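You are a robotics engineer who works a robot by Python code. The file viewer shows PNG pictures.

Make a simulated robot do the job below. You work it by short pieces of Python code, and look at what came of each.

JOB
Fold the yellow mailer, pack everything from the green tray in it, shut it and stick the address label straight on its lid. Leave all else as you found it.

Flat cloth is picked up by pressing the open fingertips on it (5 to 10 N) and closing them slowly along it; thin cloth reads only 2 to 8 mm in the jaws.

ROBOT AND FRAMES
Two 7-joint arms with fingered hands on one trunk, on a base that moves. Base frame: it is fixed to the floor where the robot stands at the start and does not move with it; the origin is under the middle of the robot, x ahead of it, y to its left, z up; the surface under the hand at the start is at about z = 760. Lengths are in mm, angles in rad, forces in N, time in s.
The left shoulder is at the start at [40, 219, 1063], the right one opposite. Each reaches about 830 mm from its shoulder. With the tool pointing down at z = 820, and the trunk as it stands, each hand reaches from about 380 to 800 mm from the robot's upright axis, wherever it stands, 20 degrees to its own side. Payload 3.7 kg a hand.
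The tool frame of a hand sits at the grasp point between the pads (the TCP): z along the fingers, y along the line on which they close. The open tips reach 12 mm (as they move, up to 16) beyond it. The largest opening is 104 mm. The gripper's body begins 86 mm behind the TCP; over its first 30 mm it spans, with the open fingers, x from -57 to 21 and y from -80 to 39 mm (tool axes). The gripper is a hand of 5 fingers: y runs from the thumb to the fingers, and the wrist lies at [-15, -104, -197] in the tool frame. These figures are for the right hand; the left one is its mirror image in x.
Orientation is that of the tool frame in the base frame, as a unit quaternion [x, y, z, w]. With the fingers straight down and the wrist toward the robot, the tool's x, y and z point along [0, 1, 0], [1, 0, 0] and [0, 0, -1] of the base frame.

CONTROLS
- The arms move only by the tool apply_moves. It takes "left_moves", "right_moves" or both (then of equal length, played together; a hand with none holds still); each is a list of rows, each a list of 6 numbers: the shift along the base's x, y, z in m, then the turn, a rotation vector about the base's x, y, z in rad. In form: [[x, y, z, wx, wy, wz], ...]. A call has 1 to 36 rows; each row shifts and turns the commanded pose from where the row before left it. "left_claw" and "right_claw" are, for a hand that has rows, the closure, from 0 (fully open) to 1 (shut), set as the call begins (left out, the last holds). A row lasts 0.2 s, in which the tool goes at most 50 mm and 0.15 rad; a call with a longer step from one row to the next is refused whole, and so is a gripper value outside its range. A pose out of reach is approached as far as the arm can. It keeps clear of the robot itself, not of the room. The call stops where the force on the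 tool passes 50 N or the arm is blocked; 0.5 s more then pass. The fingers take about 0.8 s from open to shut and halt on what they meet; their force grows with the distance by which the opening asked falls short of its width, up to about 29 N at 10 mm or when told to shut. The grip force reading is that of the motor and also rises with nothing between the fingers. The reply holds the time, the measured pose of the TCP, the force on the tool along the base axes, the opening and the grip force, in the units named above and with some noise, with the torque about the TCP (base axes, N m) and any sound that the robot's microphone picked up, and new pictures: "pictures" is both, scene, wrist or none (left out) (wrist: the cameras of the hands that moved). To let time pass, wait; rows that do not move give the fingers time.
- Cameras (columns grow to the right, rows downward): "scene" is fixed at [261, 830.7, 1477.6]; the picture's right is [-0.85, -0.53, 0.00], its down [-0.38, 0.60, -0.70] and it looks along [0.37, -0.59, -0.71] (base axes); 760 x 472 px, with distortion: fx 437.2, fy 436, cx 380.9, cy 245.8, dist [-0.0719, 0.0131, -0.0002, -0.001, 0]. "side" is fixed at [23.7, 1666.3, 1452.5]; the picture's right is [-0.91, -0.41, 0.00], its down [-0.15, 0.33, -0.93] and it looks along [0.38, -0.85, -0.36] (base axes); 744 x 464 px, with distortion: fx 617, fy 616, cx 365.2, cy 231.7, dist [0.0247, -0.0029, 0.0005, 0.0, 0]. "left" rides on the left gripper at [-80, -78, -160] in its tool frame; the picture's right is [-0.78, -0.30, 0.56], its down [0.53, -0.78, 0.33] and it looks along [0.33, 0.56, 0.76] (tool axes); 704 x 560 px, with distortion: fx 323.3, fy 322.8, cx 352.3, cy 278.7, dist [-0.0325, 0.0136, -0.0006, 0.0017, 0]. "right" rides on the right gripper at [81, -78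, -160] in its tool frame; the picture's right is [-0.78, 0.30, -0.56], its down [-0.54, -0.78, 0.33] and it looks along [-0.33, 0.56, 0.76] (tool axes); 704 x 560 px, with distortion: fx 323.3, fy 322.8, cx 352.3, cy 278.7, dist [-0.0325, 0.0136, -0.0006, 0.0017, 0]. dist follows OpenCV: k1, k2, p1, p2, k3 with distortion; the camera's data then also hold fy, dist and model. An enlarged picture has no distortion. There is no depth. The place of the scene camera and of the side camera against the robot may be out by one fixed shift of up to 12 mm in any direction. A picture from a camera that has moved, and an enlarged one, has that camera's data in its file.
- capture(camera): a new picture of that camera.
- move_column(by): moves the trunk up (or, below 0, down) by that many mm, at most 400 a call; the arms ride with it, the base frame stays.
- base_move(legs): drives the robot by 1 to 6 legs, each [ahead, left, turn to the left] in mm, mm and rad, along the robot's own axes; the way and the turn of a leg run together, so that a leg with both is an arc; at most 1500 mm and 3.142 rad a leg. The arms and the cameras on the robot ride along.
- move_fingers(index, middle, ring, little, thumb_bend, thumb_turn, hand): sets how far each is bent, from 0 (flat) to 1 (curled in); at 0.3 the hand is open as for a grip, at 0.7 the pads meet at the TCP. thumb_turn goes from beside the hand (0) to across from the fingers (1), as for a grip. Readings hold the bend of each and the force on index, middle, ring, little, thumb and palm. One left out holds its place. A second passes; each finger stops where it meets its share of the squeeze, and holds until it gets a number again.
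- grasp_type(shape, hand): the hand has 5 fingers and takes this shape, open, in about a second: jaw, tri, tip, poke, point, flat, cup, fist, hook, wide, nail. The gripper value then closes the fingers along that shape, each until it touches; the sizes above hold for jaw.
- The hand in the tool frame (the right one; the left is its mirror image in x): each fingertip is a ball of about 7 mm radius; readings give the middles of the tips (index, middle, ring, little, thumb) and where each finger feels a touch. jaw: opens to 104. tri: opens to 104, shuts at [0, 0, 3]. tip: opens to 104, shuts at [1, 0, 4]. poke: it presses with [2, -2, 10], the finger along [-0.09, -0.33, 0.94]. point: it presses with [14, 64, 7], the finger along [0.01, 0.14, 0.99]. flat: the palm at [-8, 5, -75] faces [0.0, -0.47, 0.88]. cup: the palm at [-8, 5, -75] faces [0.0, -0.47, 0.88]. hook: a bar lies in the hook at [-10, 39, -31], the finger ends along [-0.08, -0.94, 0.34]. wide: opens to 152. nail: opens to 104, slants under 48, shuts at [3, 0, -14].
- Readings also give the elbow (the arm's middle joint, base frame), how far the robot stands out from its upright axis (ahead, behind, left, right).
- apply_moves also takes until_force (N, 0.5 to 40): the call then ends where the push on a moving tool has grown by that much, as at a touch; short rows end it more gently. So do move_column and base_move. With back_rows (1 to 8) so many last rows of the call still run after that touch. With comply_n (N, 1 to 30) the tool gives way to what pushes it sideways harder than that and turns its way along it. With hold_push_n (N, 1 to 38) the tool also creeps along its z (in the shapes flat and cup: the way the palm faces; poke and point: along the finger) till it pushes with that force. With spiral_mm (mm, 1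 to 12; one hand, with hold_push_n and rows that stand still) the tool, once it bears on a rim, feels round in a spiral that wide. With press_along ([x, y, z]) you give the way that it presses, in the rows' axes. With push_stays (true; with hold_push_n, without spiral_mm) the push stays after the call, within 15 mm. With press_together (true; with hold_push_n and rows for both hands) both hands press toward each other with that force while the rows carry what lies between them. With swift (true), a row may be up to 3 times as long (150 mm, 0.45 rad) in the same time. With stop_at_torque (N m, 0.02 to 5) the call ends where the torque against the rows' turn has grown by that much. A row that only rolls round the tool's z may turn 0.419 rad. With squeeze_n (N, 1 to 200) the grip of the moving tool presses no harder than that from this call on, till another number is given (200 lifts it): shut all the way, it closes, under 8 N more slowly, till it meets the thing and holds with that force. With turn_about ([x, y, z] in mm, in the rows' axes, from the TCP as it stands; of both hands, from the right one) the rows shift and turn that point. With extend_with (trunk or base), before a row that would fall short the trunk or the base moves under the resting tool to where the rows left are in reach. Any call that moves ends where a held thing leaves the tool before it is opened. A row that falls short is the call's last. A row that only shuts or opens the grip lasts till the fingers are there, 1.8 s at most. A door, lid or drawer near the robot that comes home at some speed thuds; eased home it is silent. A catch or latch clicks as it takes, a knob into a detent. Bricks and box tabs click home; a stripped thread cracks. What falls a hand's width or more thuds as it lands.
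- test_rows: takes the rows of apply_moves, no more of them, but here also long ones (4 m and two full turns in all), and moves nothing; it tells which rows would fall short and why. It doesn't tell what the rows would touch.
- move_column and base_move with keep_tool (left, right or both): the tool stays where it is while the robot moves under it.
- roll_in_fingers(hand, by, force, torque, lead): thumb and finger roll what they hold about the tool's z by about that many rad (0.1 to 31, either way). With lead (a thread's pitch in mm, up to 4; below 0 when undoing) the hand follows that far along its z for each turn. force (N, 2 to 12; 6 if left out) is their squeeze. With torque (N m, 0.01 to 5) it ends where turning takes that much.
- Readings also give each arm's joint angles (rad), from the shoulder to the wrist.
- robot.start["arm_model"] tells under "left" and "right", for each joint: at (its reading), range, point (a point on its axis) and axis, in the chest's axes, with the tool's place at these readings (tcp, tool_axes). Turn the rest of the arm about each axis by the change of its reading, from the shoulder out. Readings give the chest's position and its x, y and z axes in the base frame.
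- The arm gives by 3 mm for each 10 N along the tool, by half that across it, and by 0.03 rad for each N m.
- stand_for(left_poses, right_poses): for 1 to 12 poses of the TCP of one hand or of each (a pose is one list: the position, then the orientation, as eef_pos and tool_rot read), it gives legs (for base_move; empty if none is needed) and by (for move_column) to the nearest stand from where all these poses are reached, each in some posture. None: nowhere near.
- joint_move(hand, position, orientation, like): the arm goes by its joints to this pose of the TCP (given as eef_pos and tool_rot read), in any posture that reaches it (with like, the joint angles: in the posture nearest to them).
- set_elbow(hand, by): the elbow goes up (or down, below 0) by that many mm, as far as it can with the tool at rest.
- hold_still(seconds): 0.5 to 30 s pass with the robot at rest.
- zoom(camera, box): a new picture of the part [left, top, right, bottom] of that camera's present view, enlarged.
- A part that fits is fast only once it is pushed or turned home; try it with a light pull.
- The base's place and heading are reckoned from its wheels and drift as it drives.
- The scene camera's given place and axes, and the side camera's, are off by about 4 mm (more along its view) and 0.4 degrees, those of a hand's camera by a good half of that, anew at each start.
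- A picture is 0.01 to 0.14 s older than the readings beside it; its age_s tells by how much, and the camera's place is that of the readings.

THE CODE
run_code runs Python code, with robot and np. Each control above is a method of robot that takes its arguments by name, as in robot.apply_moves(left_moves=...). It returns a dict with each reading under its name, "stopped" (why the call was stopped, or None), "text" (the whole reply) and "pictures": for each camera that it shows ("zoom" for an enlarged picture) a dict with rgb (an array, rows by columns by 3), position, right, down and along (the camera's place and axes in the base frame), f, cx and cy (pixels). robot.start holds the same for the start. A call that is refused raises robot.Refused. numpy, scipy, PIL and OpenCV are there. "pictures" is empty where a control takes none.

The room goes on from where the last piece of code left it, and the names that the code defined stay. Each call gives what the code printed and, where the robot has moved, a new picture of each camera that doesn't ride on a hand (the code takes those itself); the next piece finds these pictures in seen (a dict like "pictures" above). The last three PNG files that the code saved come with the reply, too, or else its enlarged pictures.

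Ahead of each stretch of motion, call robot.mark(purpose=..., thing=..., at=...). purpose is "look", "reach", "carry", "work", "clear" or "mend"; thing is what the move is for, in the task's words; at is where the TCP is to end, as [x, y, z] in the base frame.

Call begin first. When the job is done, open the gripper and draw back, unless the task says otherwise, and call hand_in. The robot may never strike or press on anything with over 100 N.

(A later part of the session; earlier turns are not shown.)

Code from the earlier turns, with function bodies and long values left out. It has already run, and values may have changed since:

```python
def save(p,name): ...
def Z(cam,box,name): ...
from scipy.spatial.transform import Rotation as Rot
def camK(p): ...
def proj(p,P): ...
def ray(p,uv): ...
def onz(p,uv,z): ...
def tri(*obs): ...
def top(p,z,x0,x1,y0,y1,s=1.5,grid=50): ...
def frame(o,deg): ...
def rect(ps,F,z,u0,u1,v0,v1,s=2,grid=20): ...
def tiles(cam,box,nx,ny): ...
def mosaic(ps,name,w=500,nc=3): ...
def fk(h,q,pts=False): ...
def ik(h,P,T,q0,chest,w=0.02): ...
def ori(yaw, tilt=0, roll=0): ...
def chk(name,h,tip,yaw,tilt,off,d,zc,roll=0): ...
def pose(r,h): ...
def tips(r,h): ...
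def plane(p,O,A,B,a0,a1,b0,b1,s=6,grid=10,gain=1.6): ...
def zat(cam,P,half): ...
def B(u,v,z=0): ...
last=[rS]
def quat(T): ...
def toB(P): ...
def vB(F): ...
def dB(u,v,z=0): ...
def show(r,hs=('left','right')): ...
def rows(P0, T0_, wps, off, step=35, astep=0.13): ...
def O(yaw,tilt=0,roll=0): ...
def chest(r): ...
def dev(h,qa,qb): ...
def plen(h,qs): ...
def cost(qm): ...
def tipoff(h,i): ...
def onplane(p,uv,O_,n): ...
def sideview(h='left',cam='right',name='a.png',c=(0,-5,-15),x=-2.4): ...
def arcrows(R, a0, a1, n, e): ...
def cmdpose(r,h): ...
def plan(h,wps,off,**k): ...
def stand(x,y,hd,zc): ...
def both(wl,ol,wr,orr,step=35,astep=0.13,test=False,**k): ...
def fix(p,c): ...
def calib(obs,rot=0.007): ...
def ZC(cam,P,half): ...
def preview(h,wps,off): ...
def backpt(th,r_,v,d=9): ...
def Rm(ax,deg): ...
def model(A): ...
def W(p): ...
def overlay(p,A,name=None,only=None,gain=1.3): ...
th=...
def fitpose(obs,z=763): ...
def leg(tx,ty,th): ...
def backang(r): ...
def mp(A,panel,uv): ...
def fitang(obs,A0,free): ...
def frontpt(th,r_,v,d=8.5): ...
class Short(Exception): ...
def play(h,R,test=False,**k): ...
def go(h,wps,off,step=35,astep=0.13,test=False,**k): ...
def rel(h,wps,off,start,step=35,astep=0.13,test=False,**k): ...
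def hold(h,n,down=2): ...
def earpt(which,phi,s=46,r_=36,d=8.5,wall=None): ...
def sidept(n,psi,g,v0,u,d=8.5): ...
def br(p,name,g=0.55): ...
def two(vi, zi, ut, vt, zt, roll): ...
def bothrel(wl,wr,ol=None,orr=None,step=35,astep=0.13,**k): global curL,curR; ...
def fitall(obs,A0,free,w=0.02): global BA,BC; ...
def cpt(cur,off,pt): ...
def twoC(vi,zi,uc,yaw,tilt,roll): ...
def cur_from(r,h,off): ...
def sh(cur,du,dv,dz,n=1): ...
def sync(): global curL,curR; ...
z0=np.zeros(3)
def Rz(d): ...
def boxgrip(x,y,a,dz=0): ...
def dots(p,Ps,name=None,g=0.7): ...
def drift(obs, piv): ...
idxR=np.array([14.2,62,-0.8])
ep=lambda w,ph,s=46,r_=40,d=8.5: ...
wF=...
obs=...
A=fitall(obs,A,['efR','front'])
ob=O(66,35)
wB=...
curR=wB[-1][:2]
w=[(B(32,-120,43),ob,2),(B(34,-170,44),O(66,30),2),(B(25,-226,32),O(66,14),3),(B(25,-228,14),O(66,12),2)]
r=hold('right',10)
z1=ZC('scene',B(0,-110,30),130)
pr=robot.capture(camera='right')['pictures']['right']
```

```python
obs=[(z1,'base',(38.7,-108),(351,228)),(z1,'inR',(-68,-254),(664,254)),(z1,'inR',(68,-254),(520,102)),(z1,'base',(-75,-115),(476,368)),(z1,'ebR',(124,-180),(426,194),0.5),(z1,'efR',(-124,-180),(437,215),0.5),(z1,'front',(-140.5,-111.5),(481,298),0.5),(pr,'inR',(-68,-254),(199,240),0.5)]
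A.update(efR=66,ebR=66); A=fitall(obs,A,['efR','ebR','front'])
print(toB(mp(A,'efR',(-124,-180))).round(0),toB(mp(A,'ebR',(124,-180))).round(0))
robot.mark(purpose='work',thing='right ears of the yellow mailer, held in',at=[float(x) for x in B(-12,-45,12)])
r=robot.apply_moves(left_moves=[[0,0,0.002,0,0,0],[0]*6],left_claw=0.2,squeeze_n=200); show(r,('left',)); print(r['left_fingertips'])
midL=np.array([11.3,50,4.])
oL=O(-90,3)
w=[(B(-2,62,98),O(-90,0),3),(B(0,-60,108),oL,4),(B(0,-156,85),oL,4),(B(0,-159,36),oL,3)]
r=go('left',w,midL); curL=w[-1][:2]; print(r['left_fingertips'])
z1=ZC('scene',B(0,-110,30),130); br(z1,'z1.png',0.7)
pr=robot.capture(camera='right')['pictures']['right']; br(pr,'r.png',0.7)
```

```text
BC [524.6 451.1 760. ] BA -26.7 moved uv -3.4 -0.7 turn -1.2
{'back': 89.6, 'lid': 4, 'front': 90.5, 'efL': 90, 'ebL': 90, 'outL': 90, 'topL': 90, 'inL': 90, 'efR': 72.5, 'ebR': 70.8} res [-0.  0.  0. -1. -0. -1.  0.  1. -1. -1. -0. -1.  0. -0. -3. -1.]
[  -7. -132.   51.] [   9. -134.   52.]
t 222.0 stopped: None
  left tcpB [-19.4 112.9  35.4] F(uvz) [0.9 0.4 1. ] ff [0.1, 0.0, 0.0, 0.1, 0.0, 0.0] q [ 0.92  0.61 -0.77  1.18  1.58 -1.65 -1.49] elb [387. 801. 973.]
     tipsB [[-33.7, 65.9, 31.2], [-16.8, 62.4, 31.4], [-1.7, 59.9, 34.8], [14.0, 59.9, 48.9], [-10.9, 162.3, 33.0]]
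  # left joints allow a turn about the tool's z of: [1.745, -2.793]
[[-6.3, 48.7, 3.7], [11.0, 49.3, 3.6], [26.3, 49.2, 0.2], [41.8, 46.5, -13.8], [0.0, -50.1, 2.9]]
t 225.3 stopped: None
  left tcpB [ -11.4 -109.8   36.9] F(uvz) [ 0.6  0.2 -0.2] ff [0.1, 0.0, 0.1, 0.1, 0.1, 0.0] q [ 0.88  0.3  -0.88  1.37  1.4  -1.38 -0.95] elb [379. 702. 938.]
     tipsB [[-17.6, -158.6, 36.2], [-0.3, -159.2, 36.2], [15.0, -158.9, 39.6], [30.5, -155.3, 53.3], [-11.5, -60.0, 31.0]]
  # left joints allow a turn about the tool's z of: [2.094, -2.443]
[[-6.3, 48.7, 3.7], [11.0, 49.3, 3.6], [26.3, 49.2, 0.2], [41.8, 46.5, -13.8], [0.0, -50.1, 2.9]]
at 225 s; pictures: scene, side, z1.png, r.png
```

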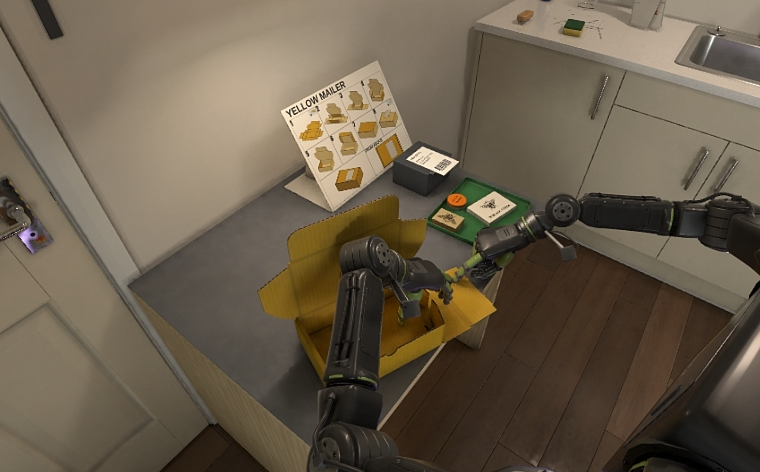

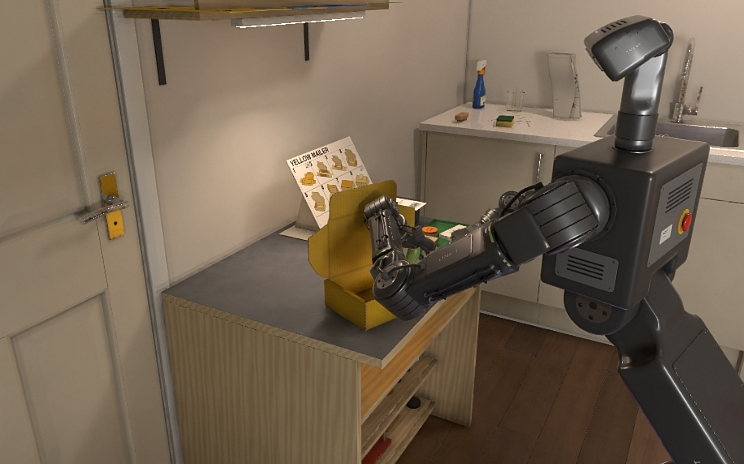

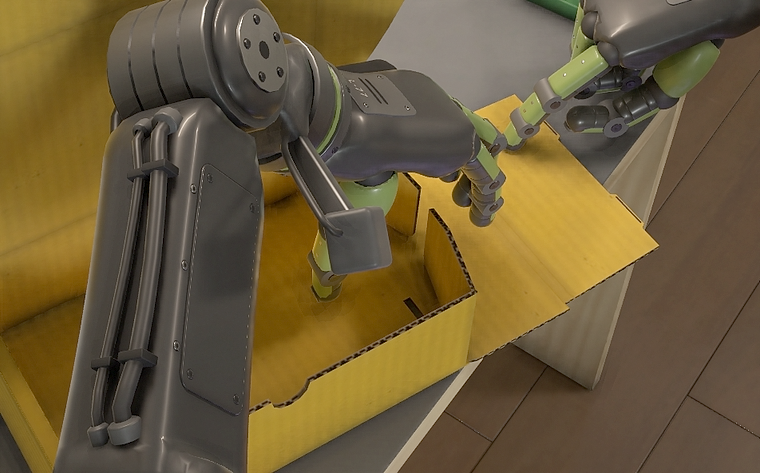

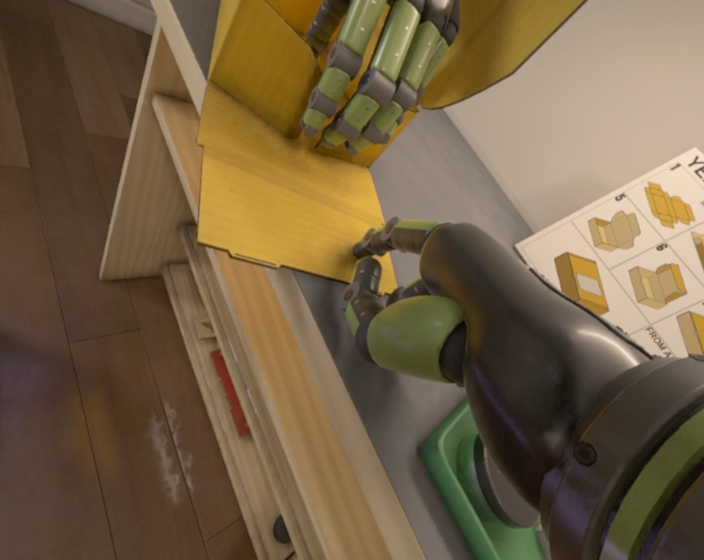

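```python
w=[(B(0,-125,32),oL,2),(B(0,-94,25),oL,3),(B(0,-93,17),oL,2)]
r=rel('left',w,midL,curL); r=hold('left',15); print(r['left_touch'])
z1=ZC('scene',B(0,-110,30),130); br(z1,'z1.png',0.7)
pr=robot.capture(camera='right')['pictures']['right']; br(pr,'r.png',0.7)
pl=robot.capture(camera='left')['pictures']['left']; br(pl,'l.png',0.7)
```

```text
t 227.2 stopped: None
  left tcpB [-10.1 -44.2  20.2] F(uvz) [-0.3 -0.9  1.1] ff [0.7, 0.1, 0.0, 0.9, 0.0, 0.0] q [ 0.84  0.4  -0.83  1.33  1.46 -1.4  -1.1 ] elb [377. 742. 933.]
     tipsB [[-16.3, -93.1, 19.4], [1.0, -93.6, 19.4], [16.3, -93.3, 22.8], [32.8, -93.4, 38.1], [-10.2, 5.6, 14.4]]
  # left joints allow a turn about the tool's z of: [1.92, -2.618]
t 229.2 stopped: None
  left tcpB [ -9.8 -43.7  15.3] F(uvz) [-0.3 -1.5 13.1] ff [0.6, 0.0, 0.1, 0.7, 13.0, 0.1] q [ 0.85  0.4  -0.84  1.33  1.44 -1.4  -1.1 ] elb [373. 737. 938.]
     tipsB [[-15.9, -90.2, 13.6], [1.3, -88.8, 12.8], [17.7, -84.6, 17.6], [31.6, -84.5, 29.0], [-10.3, 6.9, 11.4]]
  # left joints allow a turn about the tool's z of: [1.92, -2.618]
[[-14.9, 39.3, -41.1], None, None, [51.2, 25.5, -46.3], [-4.3, -56.5, 10.6]]
at 229 s; pictures: scene, side, z1.png, r.png, l.png
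```

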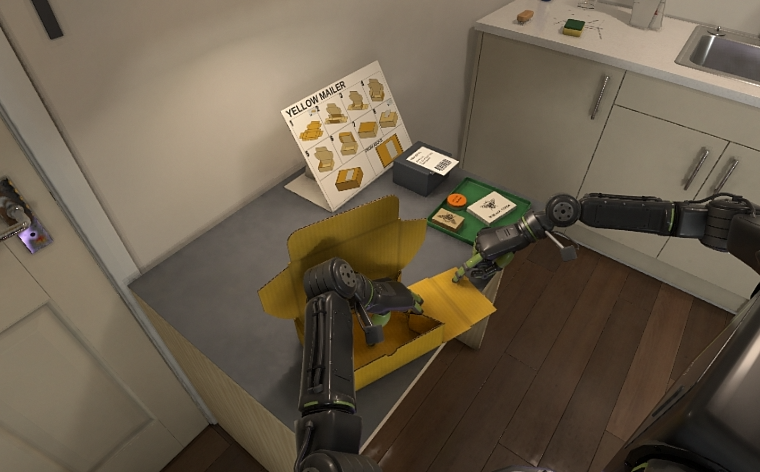

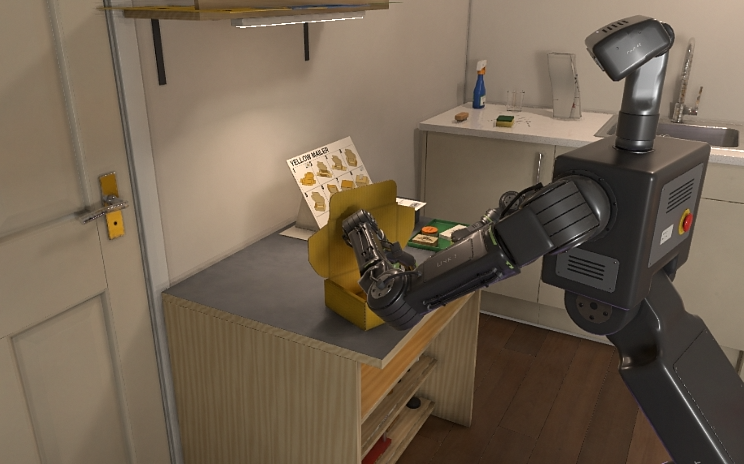

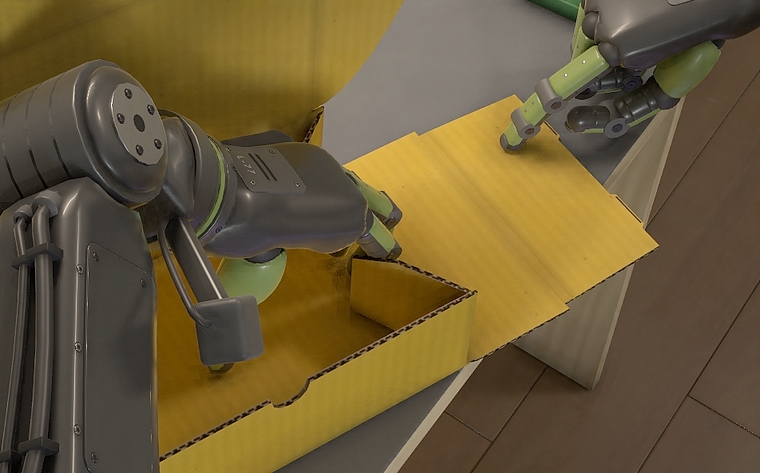

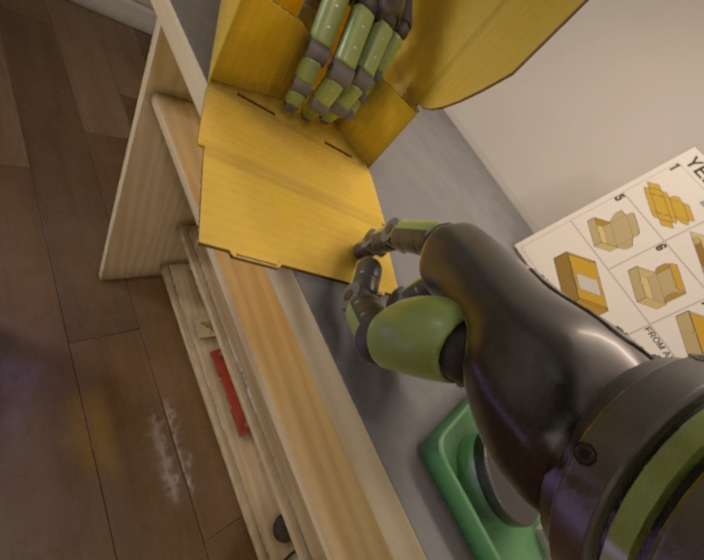

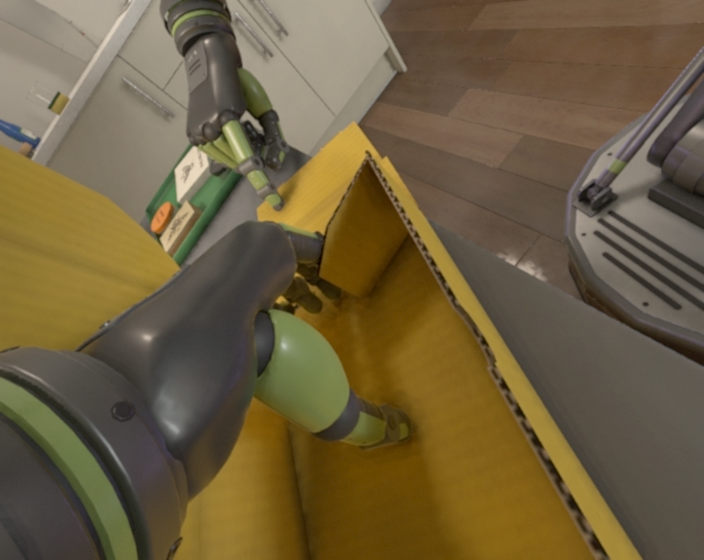

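```python
flatR=np.array([11.8,96,-24.7])
def ikseq(h,wps,off,q=None):
    q=np.array(last[0][h+'_joint angles']) if q is None else q; ch=chest(last[0])
    for w in wps:
        q,ep_,er=ik(h,w[0]-w[1]@off,w[1],q,ch); print('  ik',toB(w[0]).round(0),q.round(2),round(ep_),round(er,2))
    return q
wU=[(B(-75,-280,35),O(70,26),3),(B(-72,-276,-15),O(70,34),3),(B(-52,-238,-15),O(70,34),3)]
wUp=[(sidept('R',ps,g,v0,u),O(y,t),n) for ps,g,v0,u,y,t,n in ((5,5,238,-52,70,34,2),(20,16,233,-49,73,31,2),(45,24,225,-42,78,25,3),(70,27,219,-34,84,18,3),(91,29,215,-28,88,12,3))]
ikseq('right',wU+wUp,flatR)
print([np.round(w[0]).tolist() for w in wU+wUp])
```

```text
ik [ -75. -280.   35.] [-0.15  1.06 -0.35  1.81  2.11 -0.65 -1.46] 0 0.0
  ik [ -72. -276.  -15.] [-0.12  0.8  -0.31  1.52  2.21 -0.83 -1.78] 0 0.0
  ik [ -52. -238.  -15.] [-0.02  0.74 -0.4   1.51  2.13 -0.77 -1.7 ] 0 0.0
  ik [ -52. -238.    8.] [-0.02  0.79 -0.4   1.6   2.12 -0.73 -1.63] 0 0.0
  ik [ -49. -225.   47.] [ 0.07  0.89 -0.47  1.72  2.03 -0.71 -1.41] 0 0.0
  ik [ -42. -187.   85.] [ 0.31  0.91 -0.6   1.81  1.79 -0.79 -1.06] 0 0.0
  ik [ -34. -143.  102.] [ 0.57  0.8  -0.72  1.78  1.63 -0.97 -0.85] 0 0.0
  ik [ -28. -106.  102.] [ 0.73  0.68 -0.82  1.71  1.52 -1.1  -0.75] 0 0.0
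[[332.0, 235.0, 795.0], [336.0, 237.0, 745.0], [371.0, 262.0, 745.0], [371.0, 261.0, 768.0], [380.0, 272.0, 807.0], [403.0, 303.0, 845.0], [430.0, 338.0, 862.0], [452.0, 369.0, 862.0]]
at 229 s; pictures: none, as the robot has not moved
```

```python
robot.mark(purpose='reach',thing='right flap of the yellow mailer, from below',at=[float(x) for x in B(-52,-238,-15)-O(70,34)@flatR])
r=go('right',[(B(26,-230,30),O(66,12),2),(B(-40,-275,50),O(68,18),3),(B(-85,-310,20),O(70,26),2)],idxR)
r=robot.move_fingers(hand='right',index=0.0); show(r,('right',)); print(r['right_fingertips'])
flatR=np.array(r['right_fingertips'][0])
r=go('right',wU[1:],flatR); curR=wU[-1][:2]; print(r['right_fingertips'][0],r['right_touch'])
z1=ZC('scene',B(-30,-200,10),130); br(z1,'z1.png',0.7)
pr=robot.capture(camera='right')['pictures']['right']; br(pr,'r.png',0.7)
```

```text
t 231.8 stopped: None
  right tcpB [ -89.9 -369.2   -9.8] F(uvz) [0.  0.1 0.2] ff [0.0, 0.0, 0.0, 0.0, 0.0, 0.1] q [ 0.    1.28 -0.61  1.85  2.47 -0.52 -1.67] elb [-9.90e+01  1.00e+00  1.02e+03]
     tipsB [[-83.9, -311.0, 16.9], [-91.0, -400.5, 39.3], [-78.6, -410.6, 42.3], [-67.9, -417.5, 45.8], [-101.1, -348.4, 27.8]]
  # right joints allow a turn about the tool's z of: [1.047, -2.793]
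t 233.1 stopped: None
  right tcpB [ -90.1 -369.1   -9.9] F(uvz) [-0.9  0.4 -0.3] ff [0.1, 0.1, 0.1, 0.0, 0.0, 0.0] q [ 0.    1.28 -0.61  1.85  2.47 -0.52 -1.67] elb [-9.90e+01  1.00e+00  1.02e+03]
     tipsB [[-75.3, -295.8, 43.8], [-91.2, -400.4, 39.2], [-78.8, -410.5, 42.2], [-68.1, -417.3, 45.7], [-101.3, -348.3, 27.7]]
[[10.6, 89.9, -16.9], [-9.7, -6.0, -57.1], [-24.8, -9.5, -62.1], [-37.2, -10.6, -66.4], [17.4, 30.4, -27.3]]
t 234.9 stopped: None
  right tcpB [ -66.6 -304.4  -76.5] F(uvz) [-1.  -7.6  1.9] ff [7.7, 0.0, 0.0, 0.0, 0.0, 0.0] q [ 0.06  0.88 -0.61  1.56  2.42 -0.65 -1.85] elb [-68.  58. 917.]
     tipsB [[-55.1, -241.5, -2.4], [-70.3, -343.4, -33.4], [-58.1, -353.9, -31.4], [-47.6, -361.4, -28.5], [-79.7, -290.0, -36.6]]
  # right joints allow a turn about the tool's z of: [1.396, -4.363]
[10.9, 94.3, -24.0] [[12.8, 102.7, -23.2], None, None, None, None]
at 235 s; pictures: scene, side, z1.png, r.png
```

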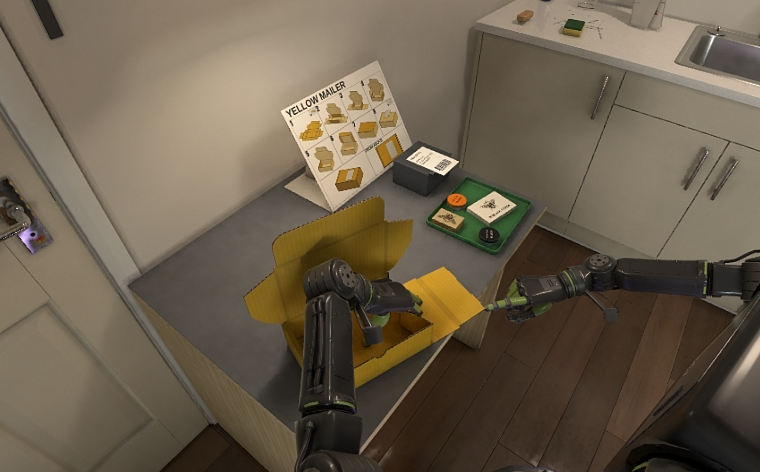

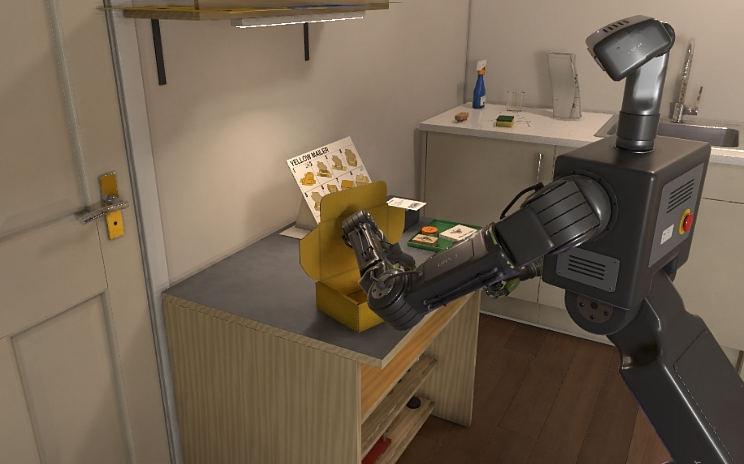

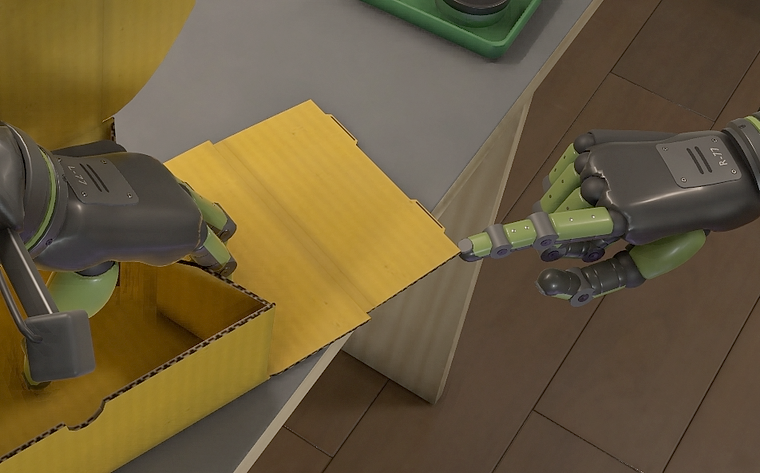

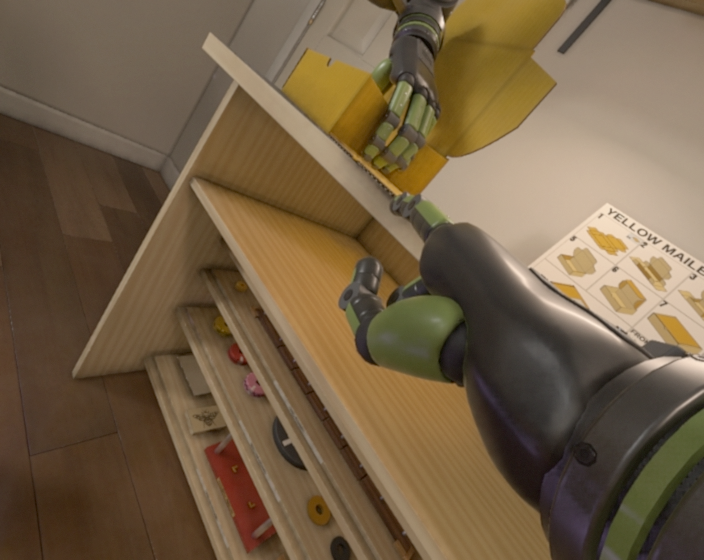

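```python
z2=ZC('scene',B(0,20,30),170); br(z2,'z2.png',0.7)
z3=robot.zoom(camera='right',box=[270,30,480,230])['pictures']['zoom']; br(z3,'z3.png',0.7)
obs=[(z1,'inR',(68,-254),(311,100)),(z1,'outR',(75,-182),(209,141)),(z1,'outR',(-75,-182),(370,319)),(z1,'base',(-75,-115),(270,377)),(z1,'front',(-140.5,-111.5),(274,305),0.5),(z1,'inR',(-68,-254),(461,253),0.5)]
A=fitall(obs,A,[]); show(r); overlay(z2,dict(A,efR=105,ebR=105),'o1.png')
for q in [(-68,-254),(0,-254),(-75,-182),(-73,-115)]: print(q,B(*q).round(0))
```

```text
BC [539.5 467.  760. ] BA -25.0 moved uv 6.1 21.0 turn 1.7
{'back': 89.6, 'lid': 4, 'front': 90.5, 'efL': 90, 'ebL': 90, 'outL': 90, 'topL': 90, 'inL': 90, 'efR': 72.5, 'ebR': 70.8} res [ 0.  0. -0. -0. -1.  0.  1. -0. -0. -0. -0. -0.]
t 234.9 stopped: None
  left tcpB [-17.  -63.4  12.5] F(uvz) [ 1.6  2.5 13.9] ff [0.6, 1.6, 0.0, 0.3, 12.8, 0.0] q [ 0.84  0.4  -0.84  1.32  1.44 -1.4  -1.1 ] elb [376. 737. 937.]
     tipsB [[-24.5, -109.7, 10.6], [-6.5, -107.3, 9.8], [9.2, -105.1, 14.8], [23.2, -105.3, 26.3], [-13.1, -8.1, 8.5]]
  right tcpB [ -82.3 -323.1  -76.5] F(uvz) [-1.2 -7.6  1.9] ff [7.7, 0.0, 0.0, 0.0, 0.0, 0.0] q [ 0.06  0.88 -0.61  1.56  2.42 -0.65 -1.85] elb [-68.  58. 917.]
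     tipsB [[-69.0, -260.5, -2.4], [-87.2, -361.9, -33.4], [-75.3, -372.8, -31.4], [-65.0, -380.5, -28.5], [-95.1, -308.3, -36.6]]
  # right joints allow a turn about the tool's z of: [1.396, -4.363]
(-68, -254) [371. 266. 760.]
(0, -254) [432. 237. 760.]
(-75, -182) [395. 334. 760.]
(-73, -115) [425. 394. 760.]
at 235 s; pictures: z2.png, z3.png, o1.png
```

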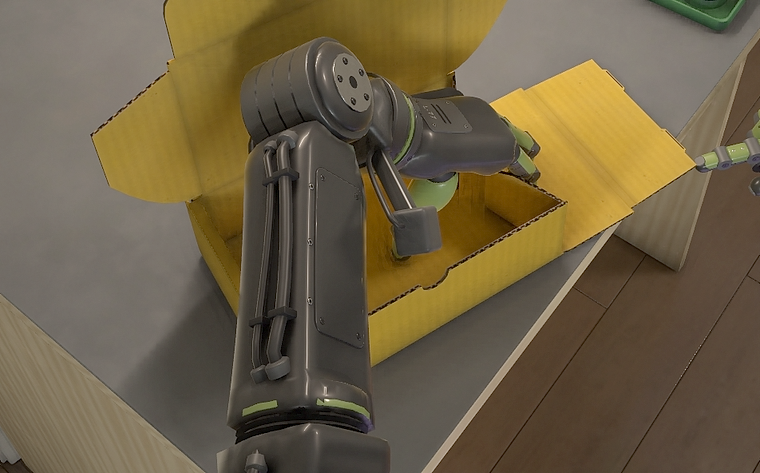

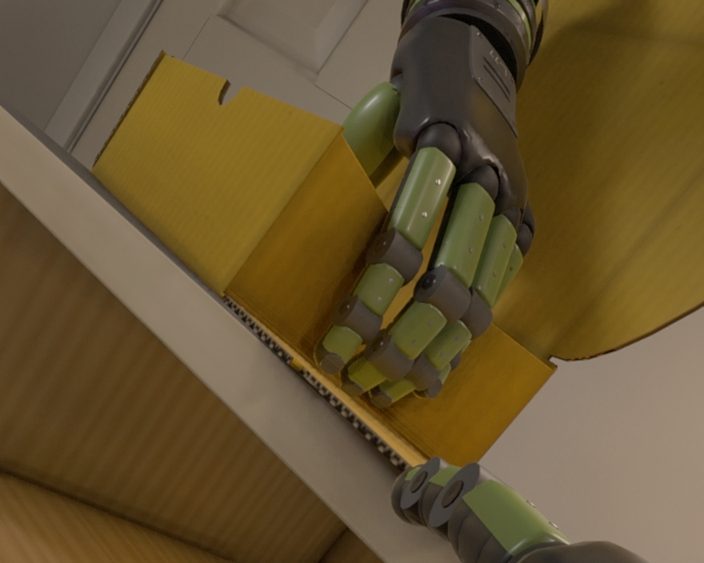

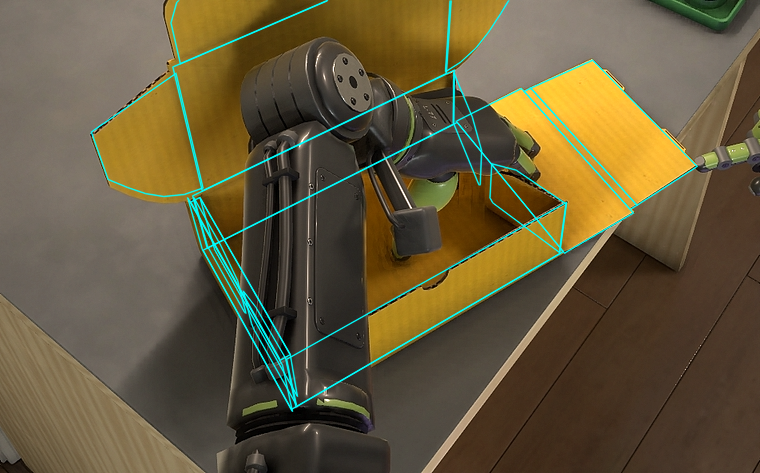

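```python
ea=onz(z1,(437,208),760); eb=onz(z1,(340,350),760); ec=onz(z1,(545,65),760); print('edge',ea.round(1),eb.round(1),ec.round(1)); print('tip px',proj(z1,tips(r,'right')[0]))
flatR=np.array([11.3,95.5,-24.5])
robot.mark(purpose='mend',thing='right flap of the yellow mailer, from below',at=[float(x) for x in B(-63,-247,-15)-O(70,36)@flatR])
w=[(B(-74,-276,-3),O(70,34),2),(B(-73,-274,-16),O(70,36),2),(B(-63,-248,-16),O(70,36),3)]
print([np.round(x[0]).tolist() for x in w])
r=go('right',w,flatR,until_force=5); curR=w[-1][:2]; print(r['right_fingertips'][0],r['right_touch'])
P,T=pose(r,'left'); th=tips(r,'left')[4]; ax=dB(-1,0,0)
Rt=Rot.from_rotvec(ax*np.radians(14)).as_matrix(); print('fingers after',toB(th+(tips(r,'left')-th)@Rt.T).round(0).tolist())
z1=ZC('scene',B(-30,-200,10),130); br(z1,'z1.png',0.7)
z3=robot.zoom(camera='right',box=[290,90,500,290])['pictures']['zoom']; br(z3,'z3.png',0.7)
```

```text
edge [395.  242.2 760. ] [399.7 358.8 760. ] [383.9 100.8 760. ]
tip px [469.4824588  252.98272518]
[[356.0, 248.0, 757.0], [358.0, 250.0, 744.0], [378.0, 269.0, 744.0]]
t 237.9 stopped: None
  right tcpB [ -74.4 -311.3  -92.6] F(uvz) [0.3 0.4 0. ] ff [0.1, 0.0, 0.1, 0.0, 0.1, 0.0] q [ 0.12  0.81 -0.64  1.45  2.4  -0.71 -1.88] elb [-49.  70. 902.]
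     tipsB [[-63.8, -247.9, -15.4], [-77.9, -350.7, -49.9], [-65.7, -361.3, -48.0], [-55.2, -368.7, -45.3], [-87.5, -297.3, -52.5]]
  # right joints allow a turn about the tool's z of: [1.396, -2.443]
Traceback (most recent call last):
  File "code111", line 7, in <module>
    r=go('right',w,flatR,until_force=5); curR=w[-1][:2]; print(r['right_fingertips'][0],r['right_touch'])
                                                                                        ~^^^^^^^^^^^^^^^
KeyError: 'right_touch'
at 238 s; pictures: scene, side
```

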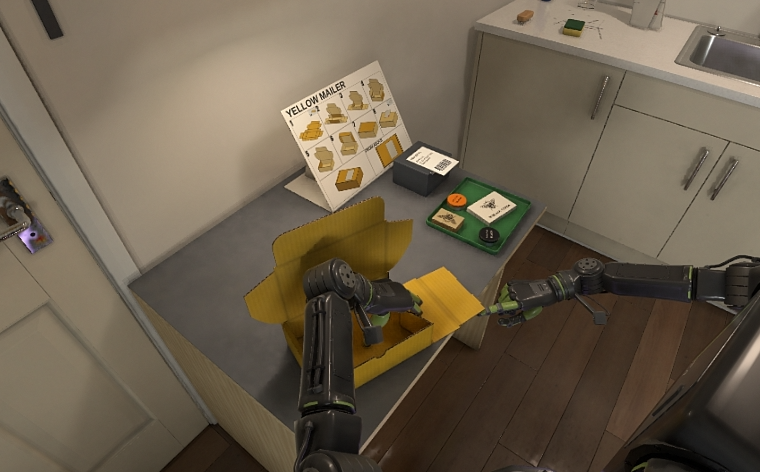

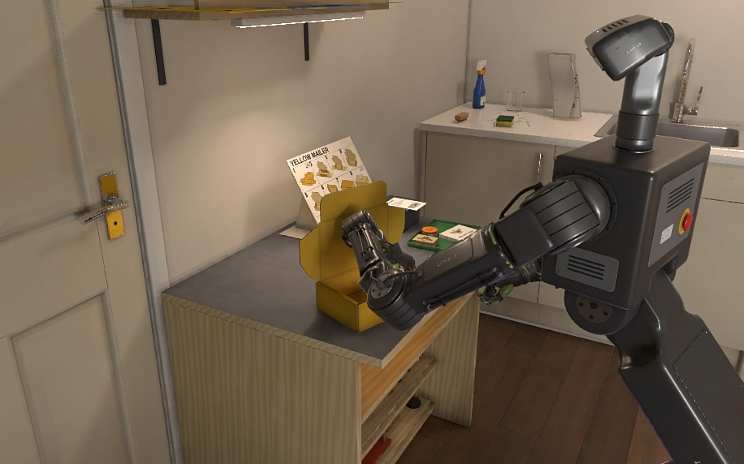

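```python
r=last[0]; curR=w[-1][:2]; show(r)
P,T=pose(r,'left'); th=tips(r,'left')[4]; ax=dB(-1,0,0)
Rt=Rot.from_rotvec(ax*np.radians(14)).as_matrix(); print('fingers after',toB(th+(tips(r,'left')-th)@Rt.T).round(0).tolist(), r['left_bend'])
z1=ZC('scene',B(-50,-230,0),70); br(z1,'z1.png',0.7)
z3=robot.zoom(camera='right',box=[290,90,500,290])['pictures']['zoom']; br(z3,'z3.png',0.7)
```

```text
t 237.9 stopped: None
  left tcpB [-16.9 -63.1  12.6] F(uvz) [ 0.9  3.8 15.4] ff [0.5, 1.1, 0.0, 0.4, 13.5, 0.0] q [ 0.85  0.4  -0.84  1.32  1.43 -1.4  -1.1 ] elb [378. 737. 939.]
     tipsB [[-24.3, -109.4, 10.7], [-6.4, -107.0, 9.8], [9.4, -104.7, 14.8], [23.4, -105.0, 26.2], [-13.1, -7.8, 8.7]]
  right tcpB [ -74.4 -311.3  -92.6] F(uvz) [0.3 0.4 0. ] ff [0.1, 0.0, 0.1, 0.0, 0.1, 0.0] q [ 0.12  0.81 -0.64  1.45  2.4  -0.71 -1.88] elb [-49.  70. 902.]
     tipsB [[-63.8, -247.9, -15.4], [-77.9, -350.7, -49.9], [-65.7, -361.3, -48.0], [-55.2, -368.7, -45.3], [-87.5, -297.3, -52.5]]
  # right joints allow a turn about the tool's z of: [1.396, -2.443]
fingers after [[-24.0, -106.0, 35.0], [-6.0, -104.0, 34.0], [9.0, -100.0, 38.0], [23.0, -98.0, 49.0], [-13.0, -8.0, 9.0]] [0.4, 0.42, 0.45, 0.45, 0.37, 0.99]
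at 238 s; pictures: z1.png, z3.png
```

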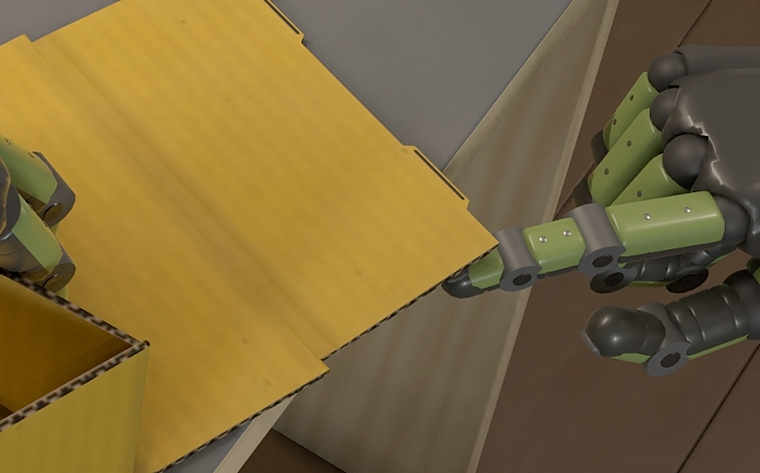

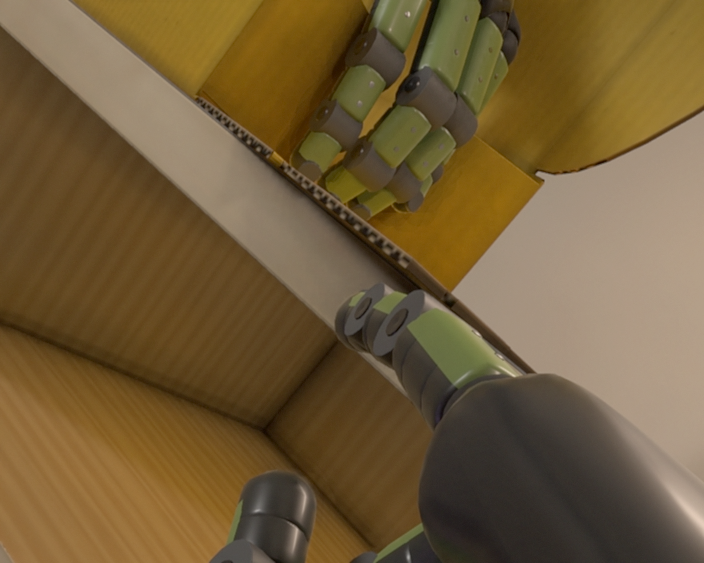

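```python
robot.mark(purpose='work',thing='right side wall of the yellow mailer',at=[float(x) for x in B(-40,-200,50)])
r=robot.move_fingers(hand='left',index=0.52,middle=0.52,ring=0.54,little=0.54); show(r,('left',))
P,T=pose(r,'left'); th=tips(r,'left')[4]; offT=T.T@(th-P)
R=rows(P,T,[(th,Rt@T,4)],offT)+[[0]*6]*3
r=robot.apply_moves(left_moves=R,hold_push_n=15,press_along=[0,0,-1],push_stays=True); show(r,('left',)); print(r.get('left_touch'))
z1=ZC('scene',B(0,-130,30),140); br(z1,'z1.png',0.7)
z3=robot.zoom(camera='right',box=[270,30,500,260])['pictures']['zoom']; br(z3,'z3.png',0.7)
```

```text
t 239.2 stopped: None
  left tcpB [-16.3 -63.7  14.2] F(uvz) [ 0.8  1.7 16.5] ff [0.7, 2.7, 0.0, 0.3, 12.9, 0.0] q [ 0.84  0.4  -0.84  1.32  1.44 -1.4  -1.11] elb [379. 739. 937.]
     tipsB [[-23.4, -94.0, 11.3], [-6.8, -101.4, 11.4], [10.0, -94.3, 15.9], [28.7, -117.1, 33.9], [-12.3, -8.4, 9.9]]
t 241.2 stopped: None
  left tcpB [-17.3 -59.3  26.9] F(uvz) [ 1.5  4.8 15.4] ff [0.6, 0.1, 0.2, 0.0, 15.1, 0.0] q [ 0.77  0.43 -0.71  1.28  1.62 -1.39 -1.26] elb [362. 755. 924.]
     tipsB [[-21.7, -88.8, 29.4], [-7.7, -96.6, 32.8], [9.0, -86.6, 35.0], [24.7, -108.2, 60.0], [-13.6, -7.4, 10.1]]
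  # left joints allow a turn about the tool's z of: [1.92, -2.793]
[[-9.8, 31.9, -24.5], None, None, None, [-0.9, -61.8, 8.1]]
at 242 s; pictures: scene, side, z1.png, z3.png
```

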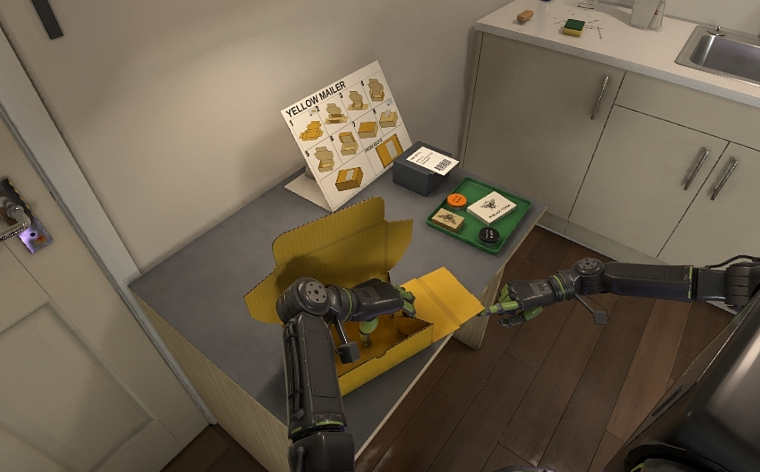

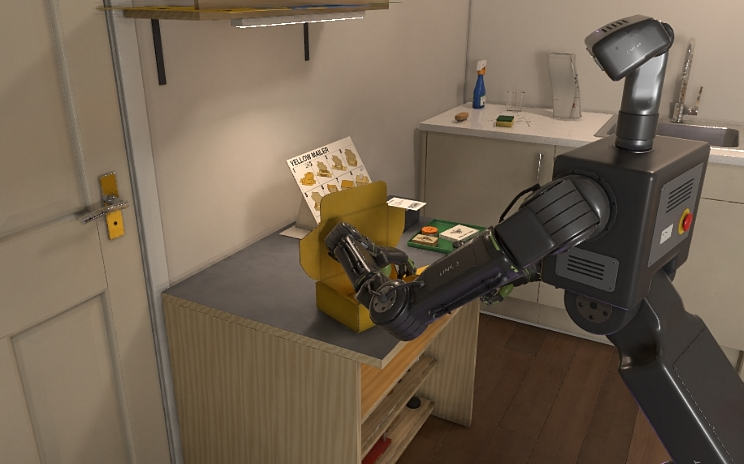

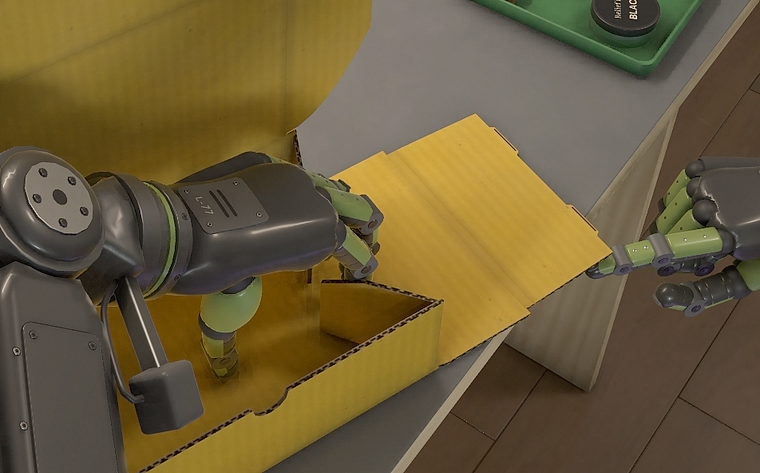

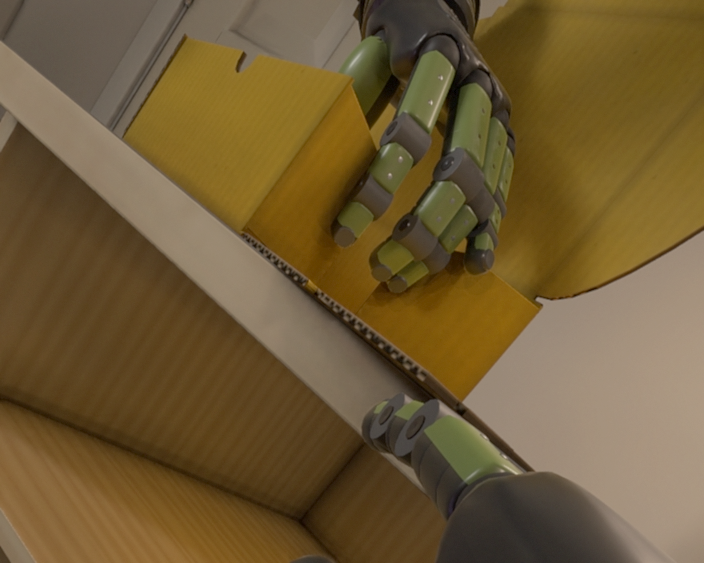

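```python
wUp=[(sidept('R',ps,g,v0,u),O(y,t),n) for ps,g,v0,u,y,t,n in ((5,5,247,-63,70,35,2),(12,10,241,-60,70,33,2),(22,17,235,-56,72,30,2),(45,24,226,-46,77,24,3),(70,27,219,-36,83,18,3),(88,29,215,-28,87,12,3))]
print([np.round(w[0]).tolist() for w in wUp]); 
r=rel('right',wUp,flatR,curR); curR=wUp[-1][:2]; show(r); print(r.get('right_touch'),r.get('left_touch'))
z1=ZC('scene',B(0,-110,50),140); br(z1,'z1.png',0.7)
pr=robot.capture(camera='right')['pictures']['right']; br(pr,'r.png',0.7)
pl=robot.capture(camera='left')['pictures']['left']; br(pl,'l.png',0.7)
```

```text
[[378.0, 270.0, 770.0], [384.0, 276.0, 789.0], [394.0, 287.0, 813.0], [419.0, 317.0, 846.0], [446.0, 352.0, 862.0], [467.0, 378.0, 862.0]]
t 245.4 stopped: None
  right tcpB [ -20.1 -201.6   57.3] F(uvz) [ 1.1 -3.7  0.2] ff [3.0, 0.0, 0.2, 0.0, 0.0, 0.0] q [ 1.    0.75 -1.2   1.66  1.72 -0.88 -0.78] elb [113.  36. 996.]
     tipsB [[-31.8, -108.3, 111.4], [-11.3, -220.0, 111.8], [3.6, -225.4, 115.9], [15.9, -228.0, 119.8], [-36.0, -176.7, 90.4]]
  # right joints allow a turn about the tool's z of: [3.142, -2.443]
t 245.4 stopped: None
  left tcpB [-16.2 -57.9  29. ] F(uvz) [-0.1  7.7 15.3] ff [0.4, 0.7, 0.3, 3.8, 14.6, 0.0] q [ 0.77  0.43 -0.7   1.28  1.63 -1.38 -1.26] elb [364. 752. 924.]
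     tipsB [[-27.0, -95.7, 35.7], [-6.5, -95.2, 35.3], [10.1, -85.1, 37.4], [25.3, -106.1, 61.7], [-12.2, -6.9, 12.4]]
  right tcpB [ -20.1 -201.6   57.3] F(uvz) [ 1.1 -3.7  0.2] ff [3.0, 0.0, 0.2, 0.0, 0.0, 0.0] q [ 1.    0.75 -1.2   1.66  1.72 -0.88 -0.78] elb [113.  36. 996.]
     tipsB [[-31.8, -108.3, 111.4], [-11.3, -220.0, 111.8], [3.6, -225.4, 115.9], [15.9, -228.0, 119.8], [-36.0, -176.7, 90.4]]
  # right joints allow a turn about the tool's z of: [3.142, -2.443]
[[16.2, 109.9, -32.8], None, None, None, None] [[-16.3, 38.0, -24.6], [11.4, 65.0, -36.6], [29.1, 23.7, -0.8], [39.1, 61.9, -15.6], [-2.0, -60.8, 8.8]]
at 246 s; pictures: scene, side, z1.png, r.png, l.png
```

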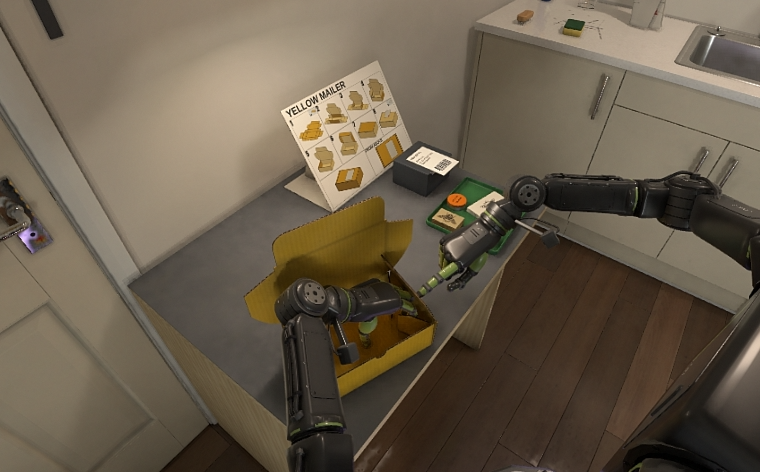

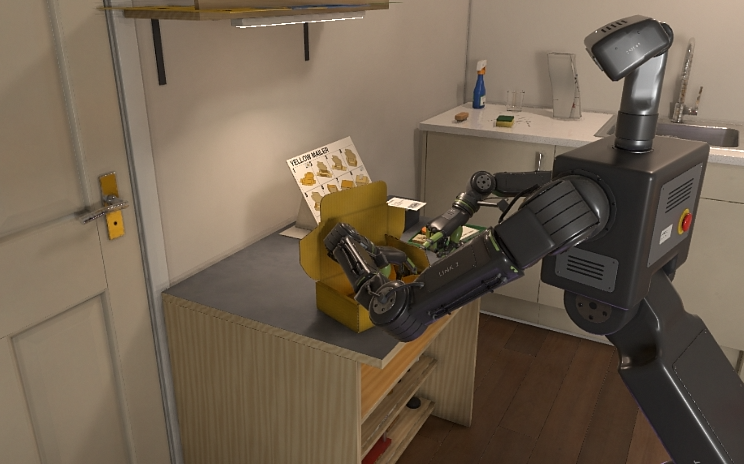

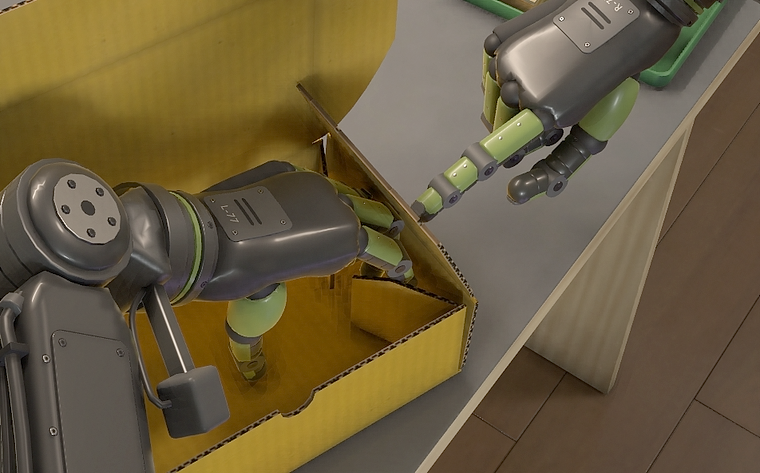

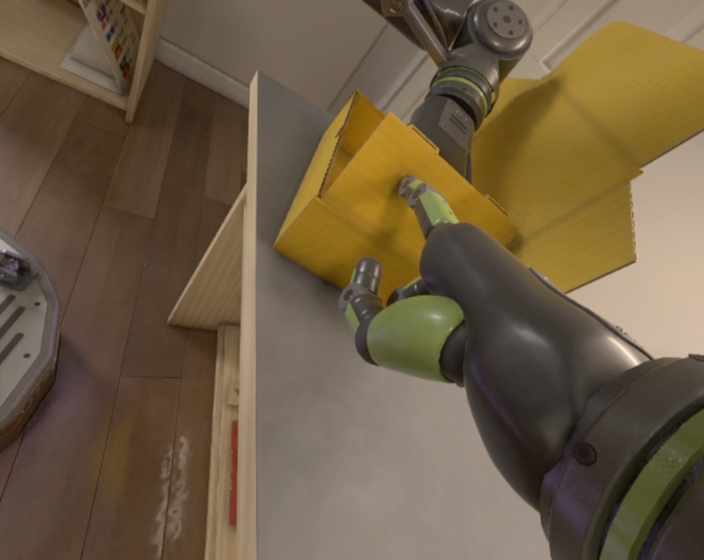

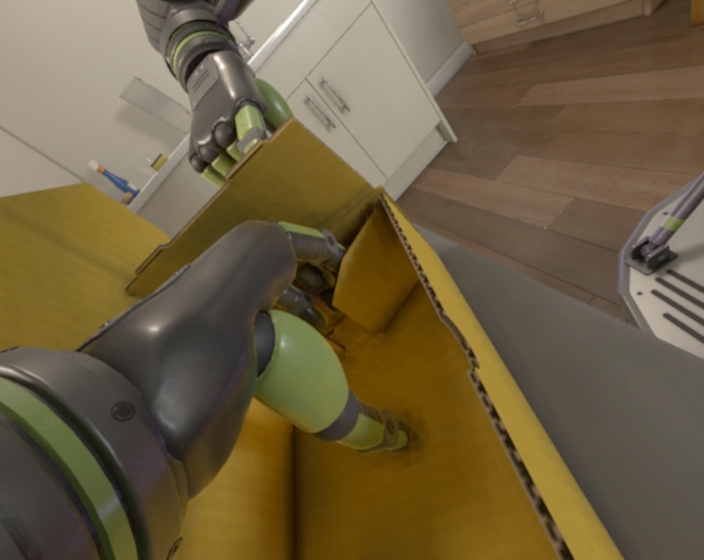

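```python
robot.mark(purpose='reach',thing='right inner wall of the yellow mailer',at=[float(x) for x in B(-10,-270,50)])
w=[(B(-28,-150,104),O(87,13),2),(B(-26,-200,92),O(88,14),2),(B(-22,-245,88),O(90,16),2)]
r=rel('right',w,flatR,curR)
r=robot.grasp_type(shape='jaw',hand='right'); show(r,('right',))
z1=ZC('scene',B(0,-130,50),140); br(z1,'z1.png',0.7)
robot.mark(purpose='work',thing='floor of the yellow mailer, held down',at=[float(x) for x in B(-12,25,10)])
P,T=pose(r,'left'); p0=toB(P)
w=[(B(p0[0],p0[1]-2,p0[2]+48),T,3),(B(-13,0,78),O(-90,8),2)]
r=go('left',w,z0)
r=go('left',[(B(-12,25,55),O(-90,2),2),(B(-12,27,18),O(-90,0),3)],z0,left_claw=0.85)
z2=ZC('scene',B(0,-110,50),140); br(z2,'z2.png',0.7)
pl=robot.capture(camera='left')['pictures']['left']; br(pl,'l.png',0.7)
```

```text
t 247.3 stopped: None
  right tcpB [ -12.  -332.2   36.4] F(uvz) [-0.5 -0.4  0.4] ff [0.0, 0.1, 0.0, 0.1, 0.0, 0.1] q [ 0.84  0.96 -1.03  1.5   2.07 -1.05 -1.31] elb [  46.    6. 1002.]
     tipsB [[-23.6, -246.7, 85.8], [-2.4, -353.8, 89.6], [12.6, -358.6, 93.5], [25.0, -360.9, 97.3], [-29.3, -310.5, 71.0]]
  # right joints allow a turn about the tool's z of: [0.698, -2.094]
t 248.2 stopped: None
  right tcpB [ -12.  -332.2   36.2] F(uvz) [-0.3  0.6  0. ] ff [0.0, 0.0, 0.1, 0.0, 0.1, 0.1] q [ 0.84  0.96 -1.03  1.5   2.07 -1.05 -1.31] elb [  46.    6. 1002.]
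     tipsB [[-18.3, -273.7, 50.6], [-2.9, -284.7, 46.4], [15.5, -284.2, 47.3], [31.6, -290.4, 64.4], [-12.8, -384.2, 18.4]]
t 249.9 stopped: stopped in row 3 (left hand): the held thing left the tool; the commanded pose is now the measured one
  left tcpB [-17.7 -63.2  35.7] F(uvz) [ 0.   0.  -1.2] ff [0.2, 0.0, 0.1, 0.0, 0.0, 0.1] q [ 0.77  0.43 -0.7   1.3   1.63 -1.4  -1.24] elb [363. 752. 922.]
     tipsB [[-23.5, -92.6, 39.7], [-6.8, -95.3, 41.2], [8.2, -90.6, 42.4], [23.7, -112.0, 68.8], [-16.6, -16.1, 18.6]]
  # left joints allow a turn about the tool's z of: [1.92, -2.618]
  # stopped in row 3 (left hand): the held thing left the tool; the commanded pose is now the measured one
Traceback (most recent call last):
  File "code115", line 10, in <module>
    r=go('left',w,z0)
  File "code61", line 12, in go
    def go(h,wps,off,step=35,astep=0.13,test=False,**k): return play(h,plan(h,wps,off,step=step,astep=astep),test,**k)
                                                                ~~~~^^^^^^^^^^^^^^^^^^^^^^^^^^^^^^^^^^^^^^^^^^^^^^^^^^
  File "code61", line 10, in play
    if 'out of reach' in r['text'] or (r['stopped'] and 'until_force' not in k): raise Short('ended early')
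                                                                                 ^^^^^^^^^^^^^^^^^^^^^^^^^^
Short: ended early
at 250 s; pictures: scene, side, z1.png
```

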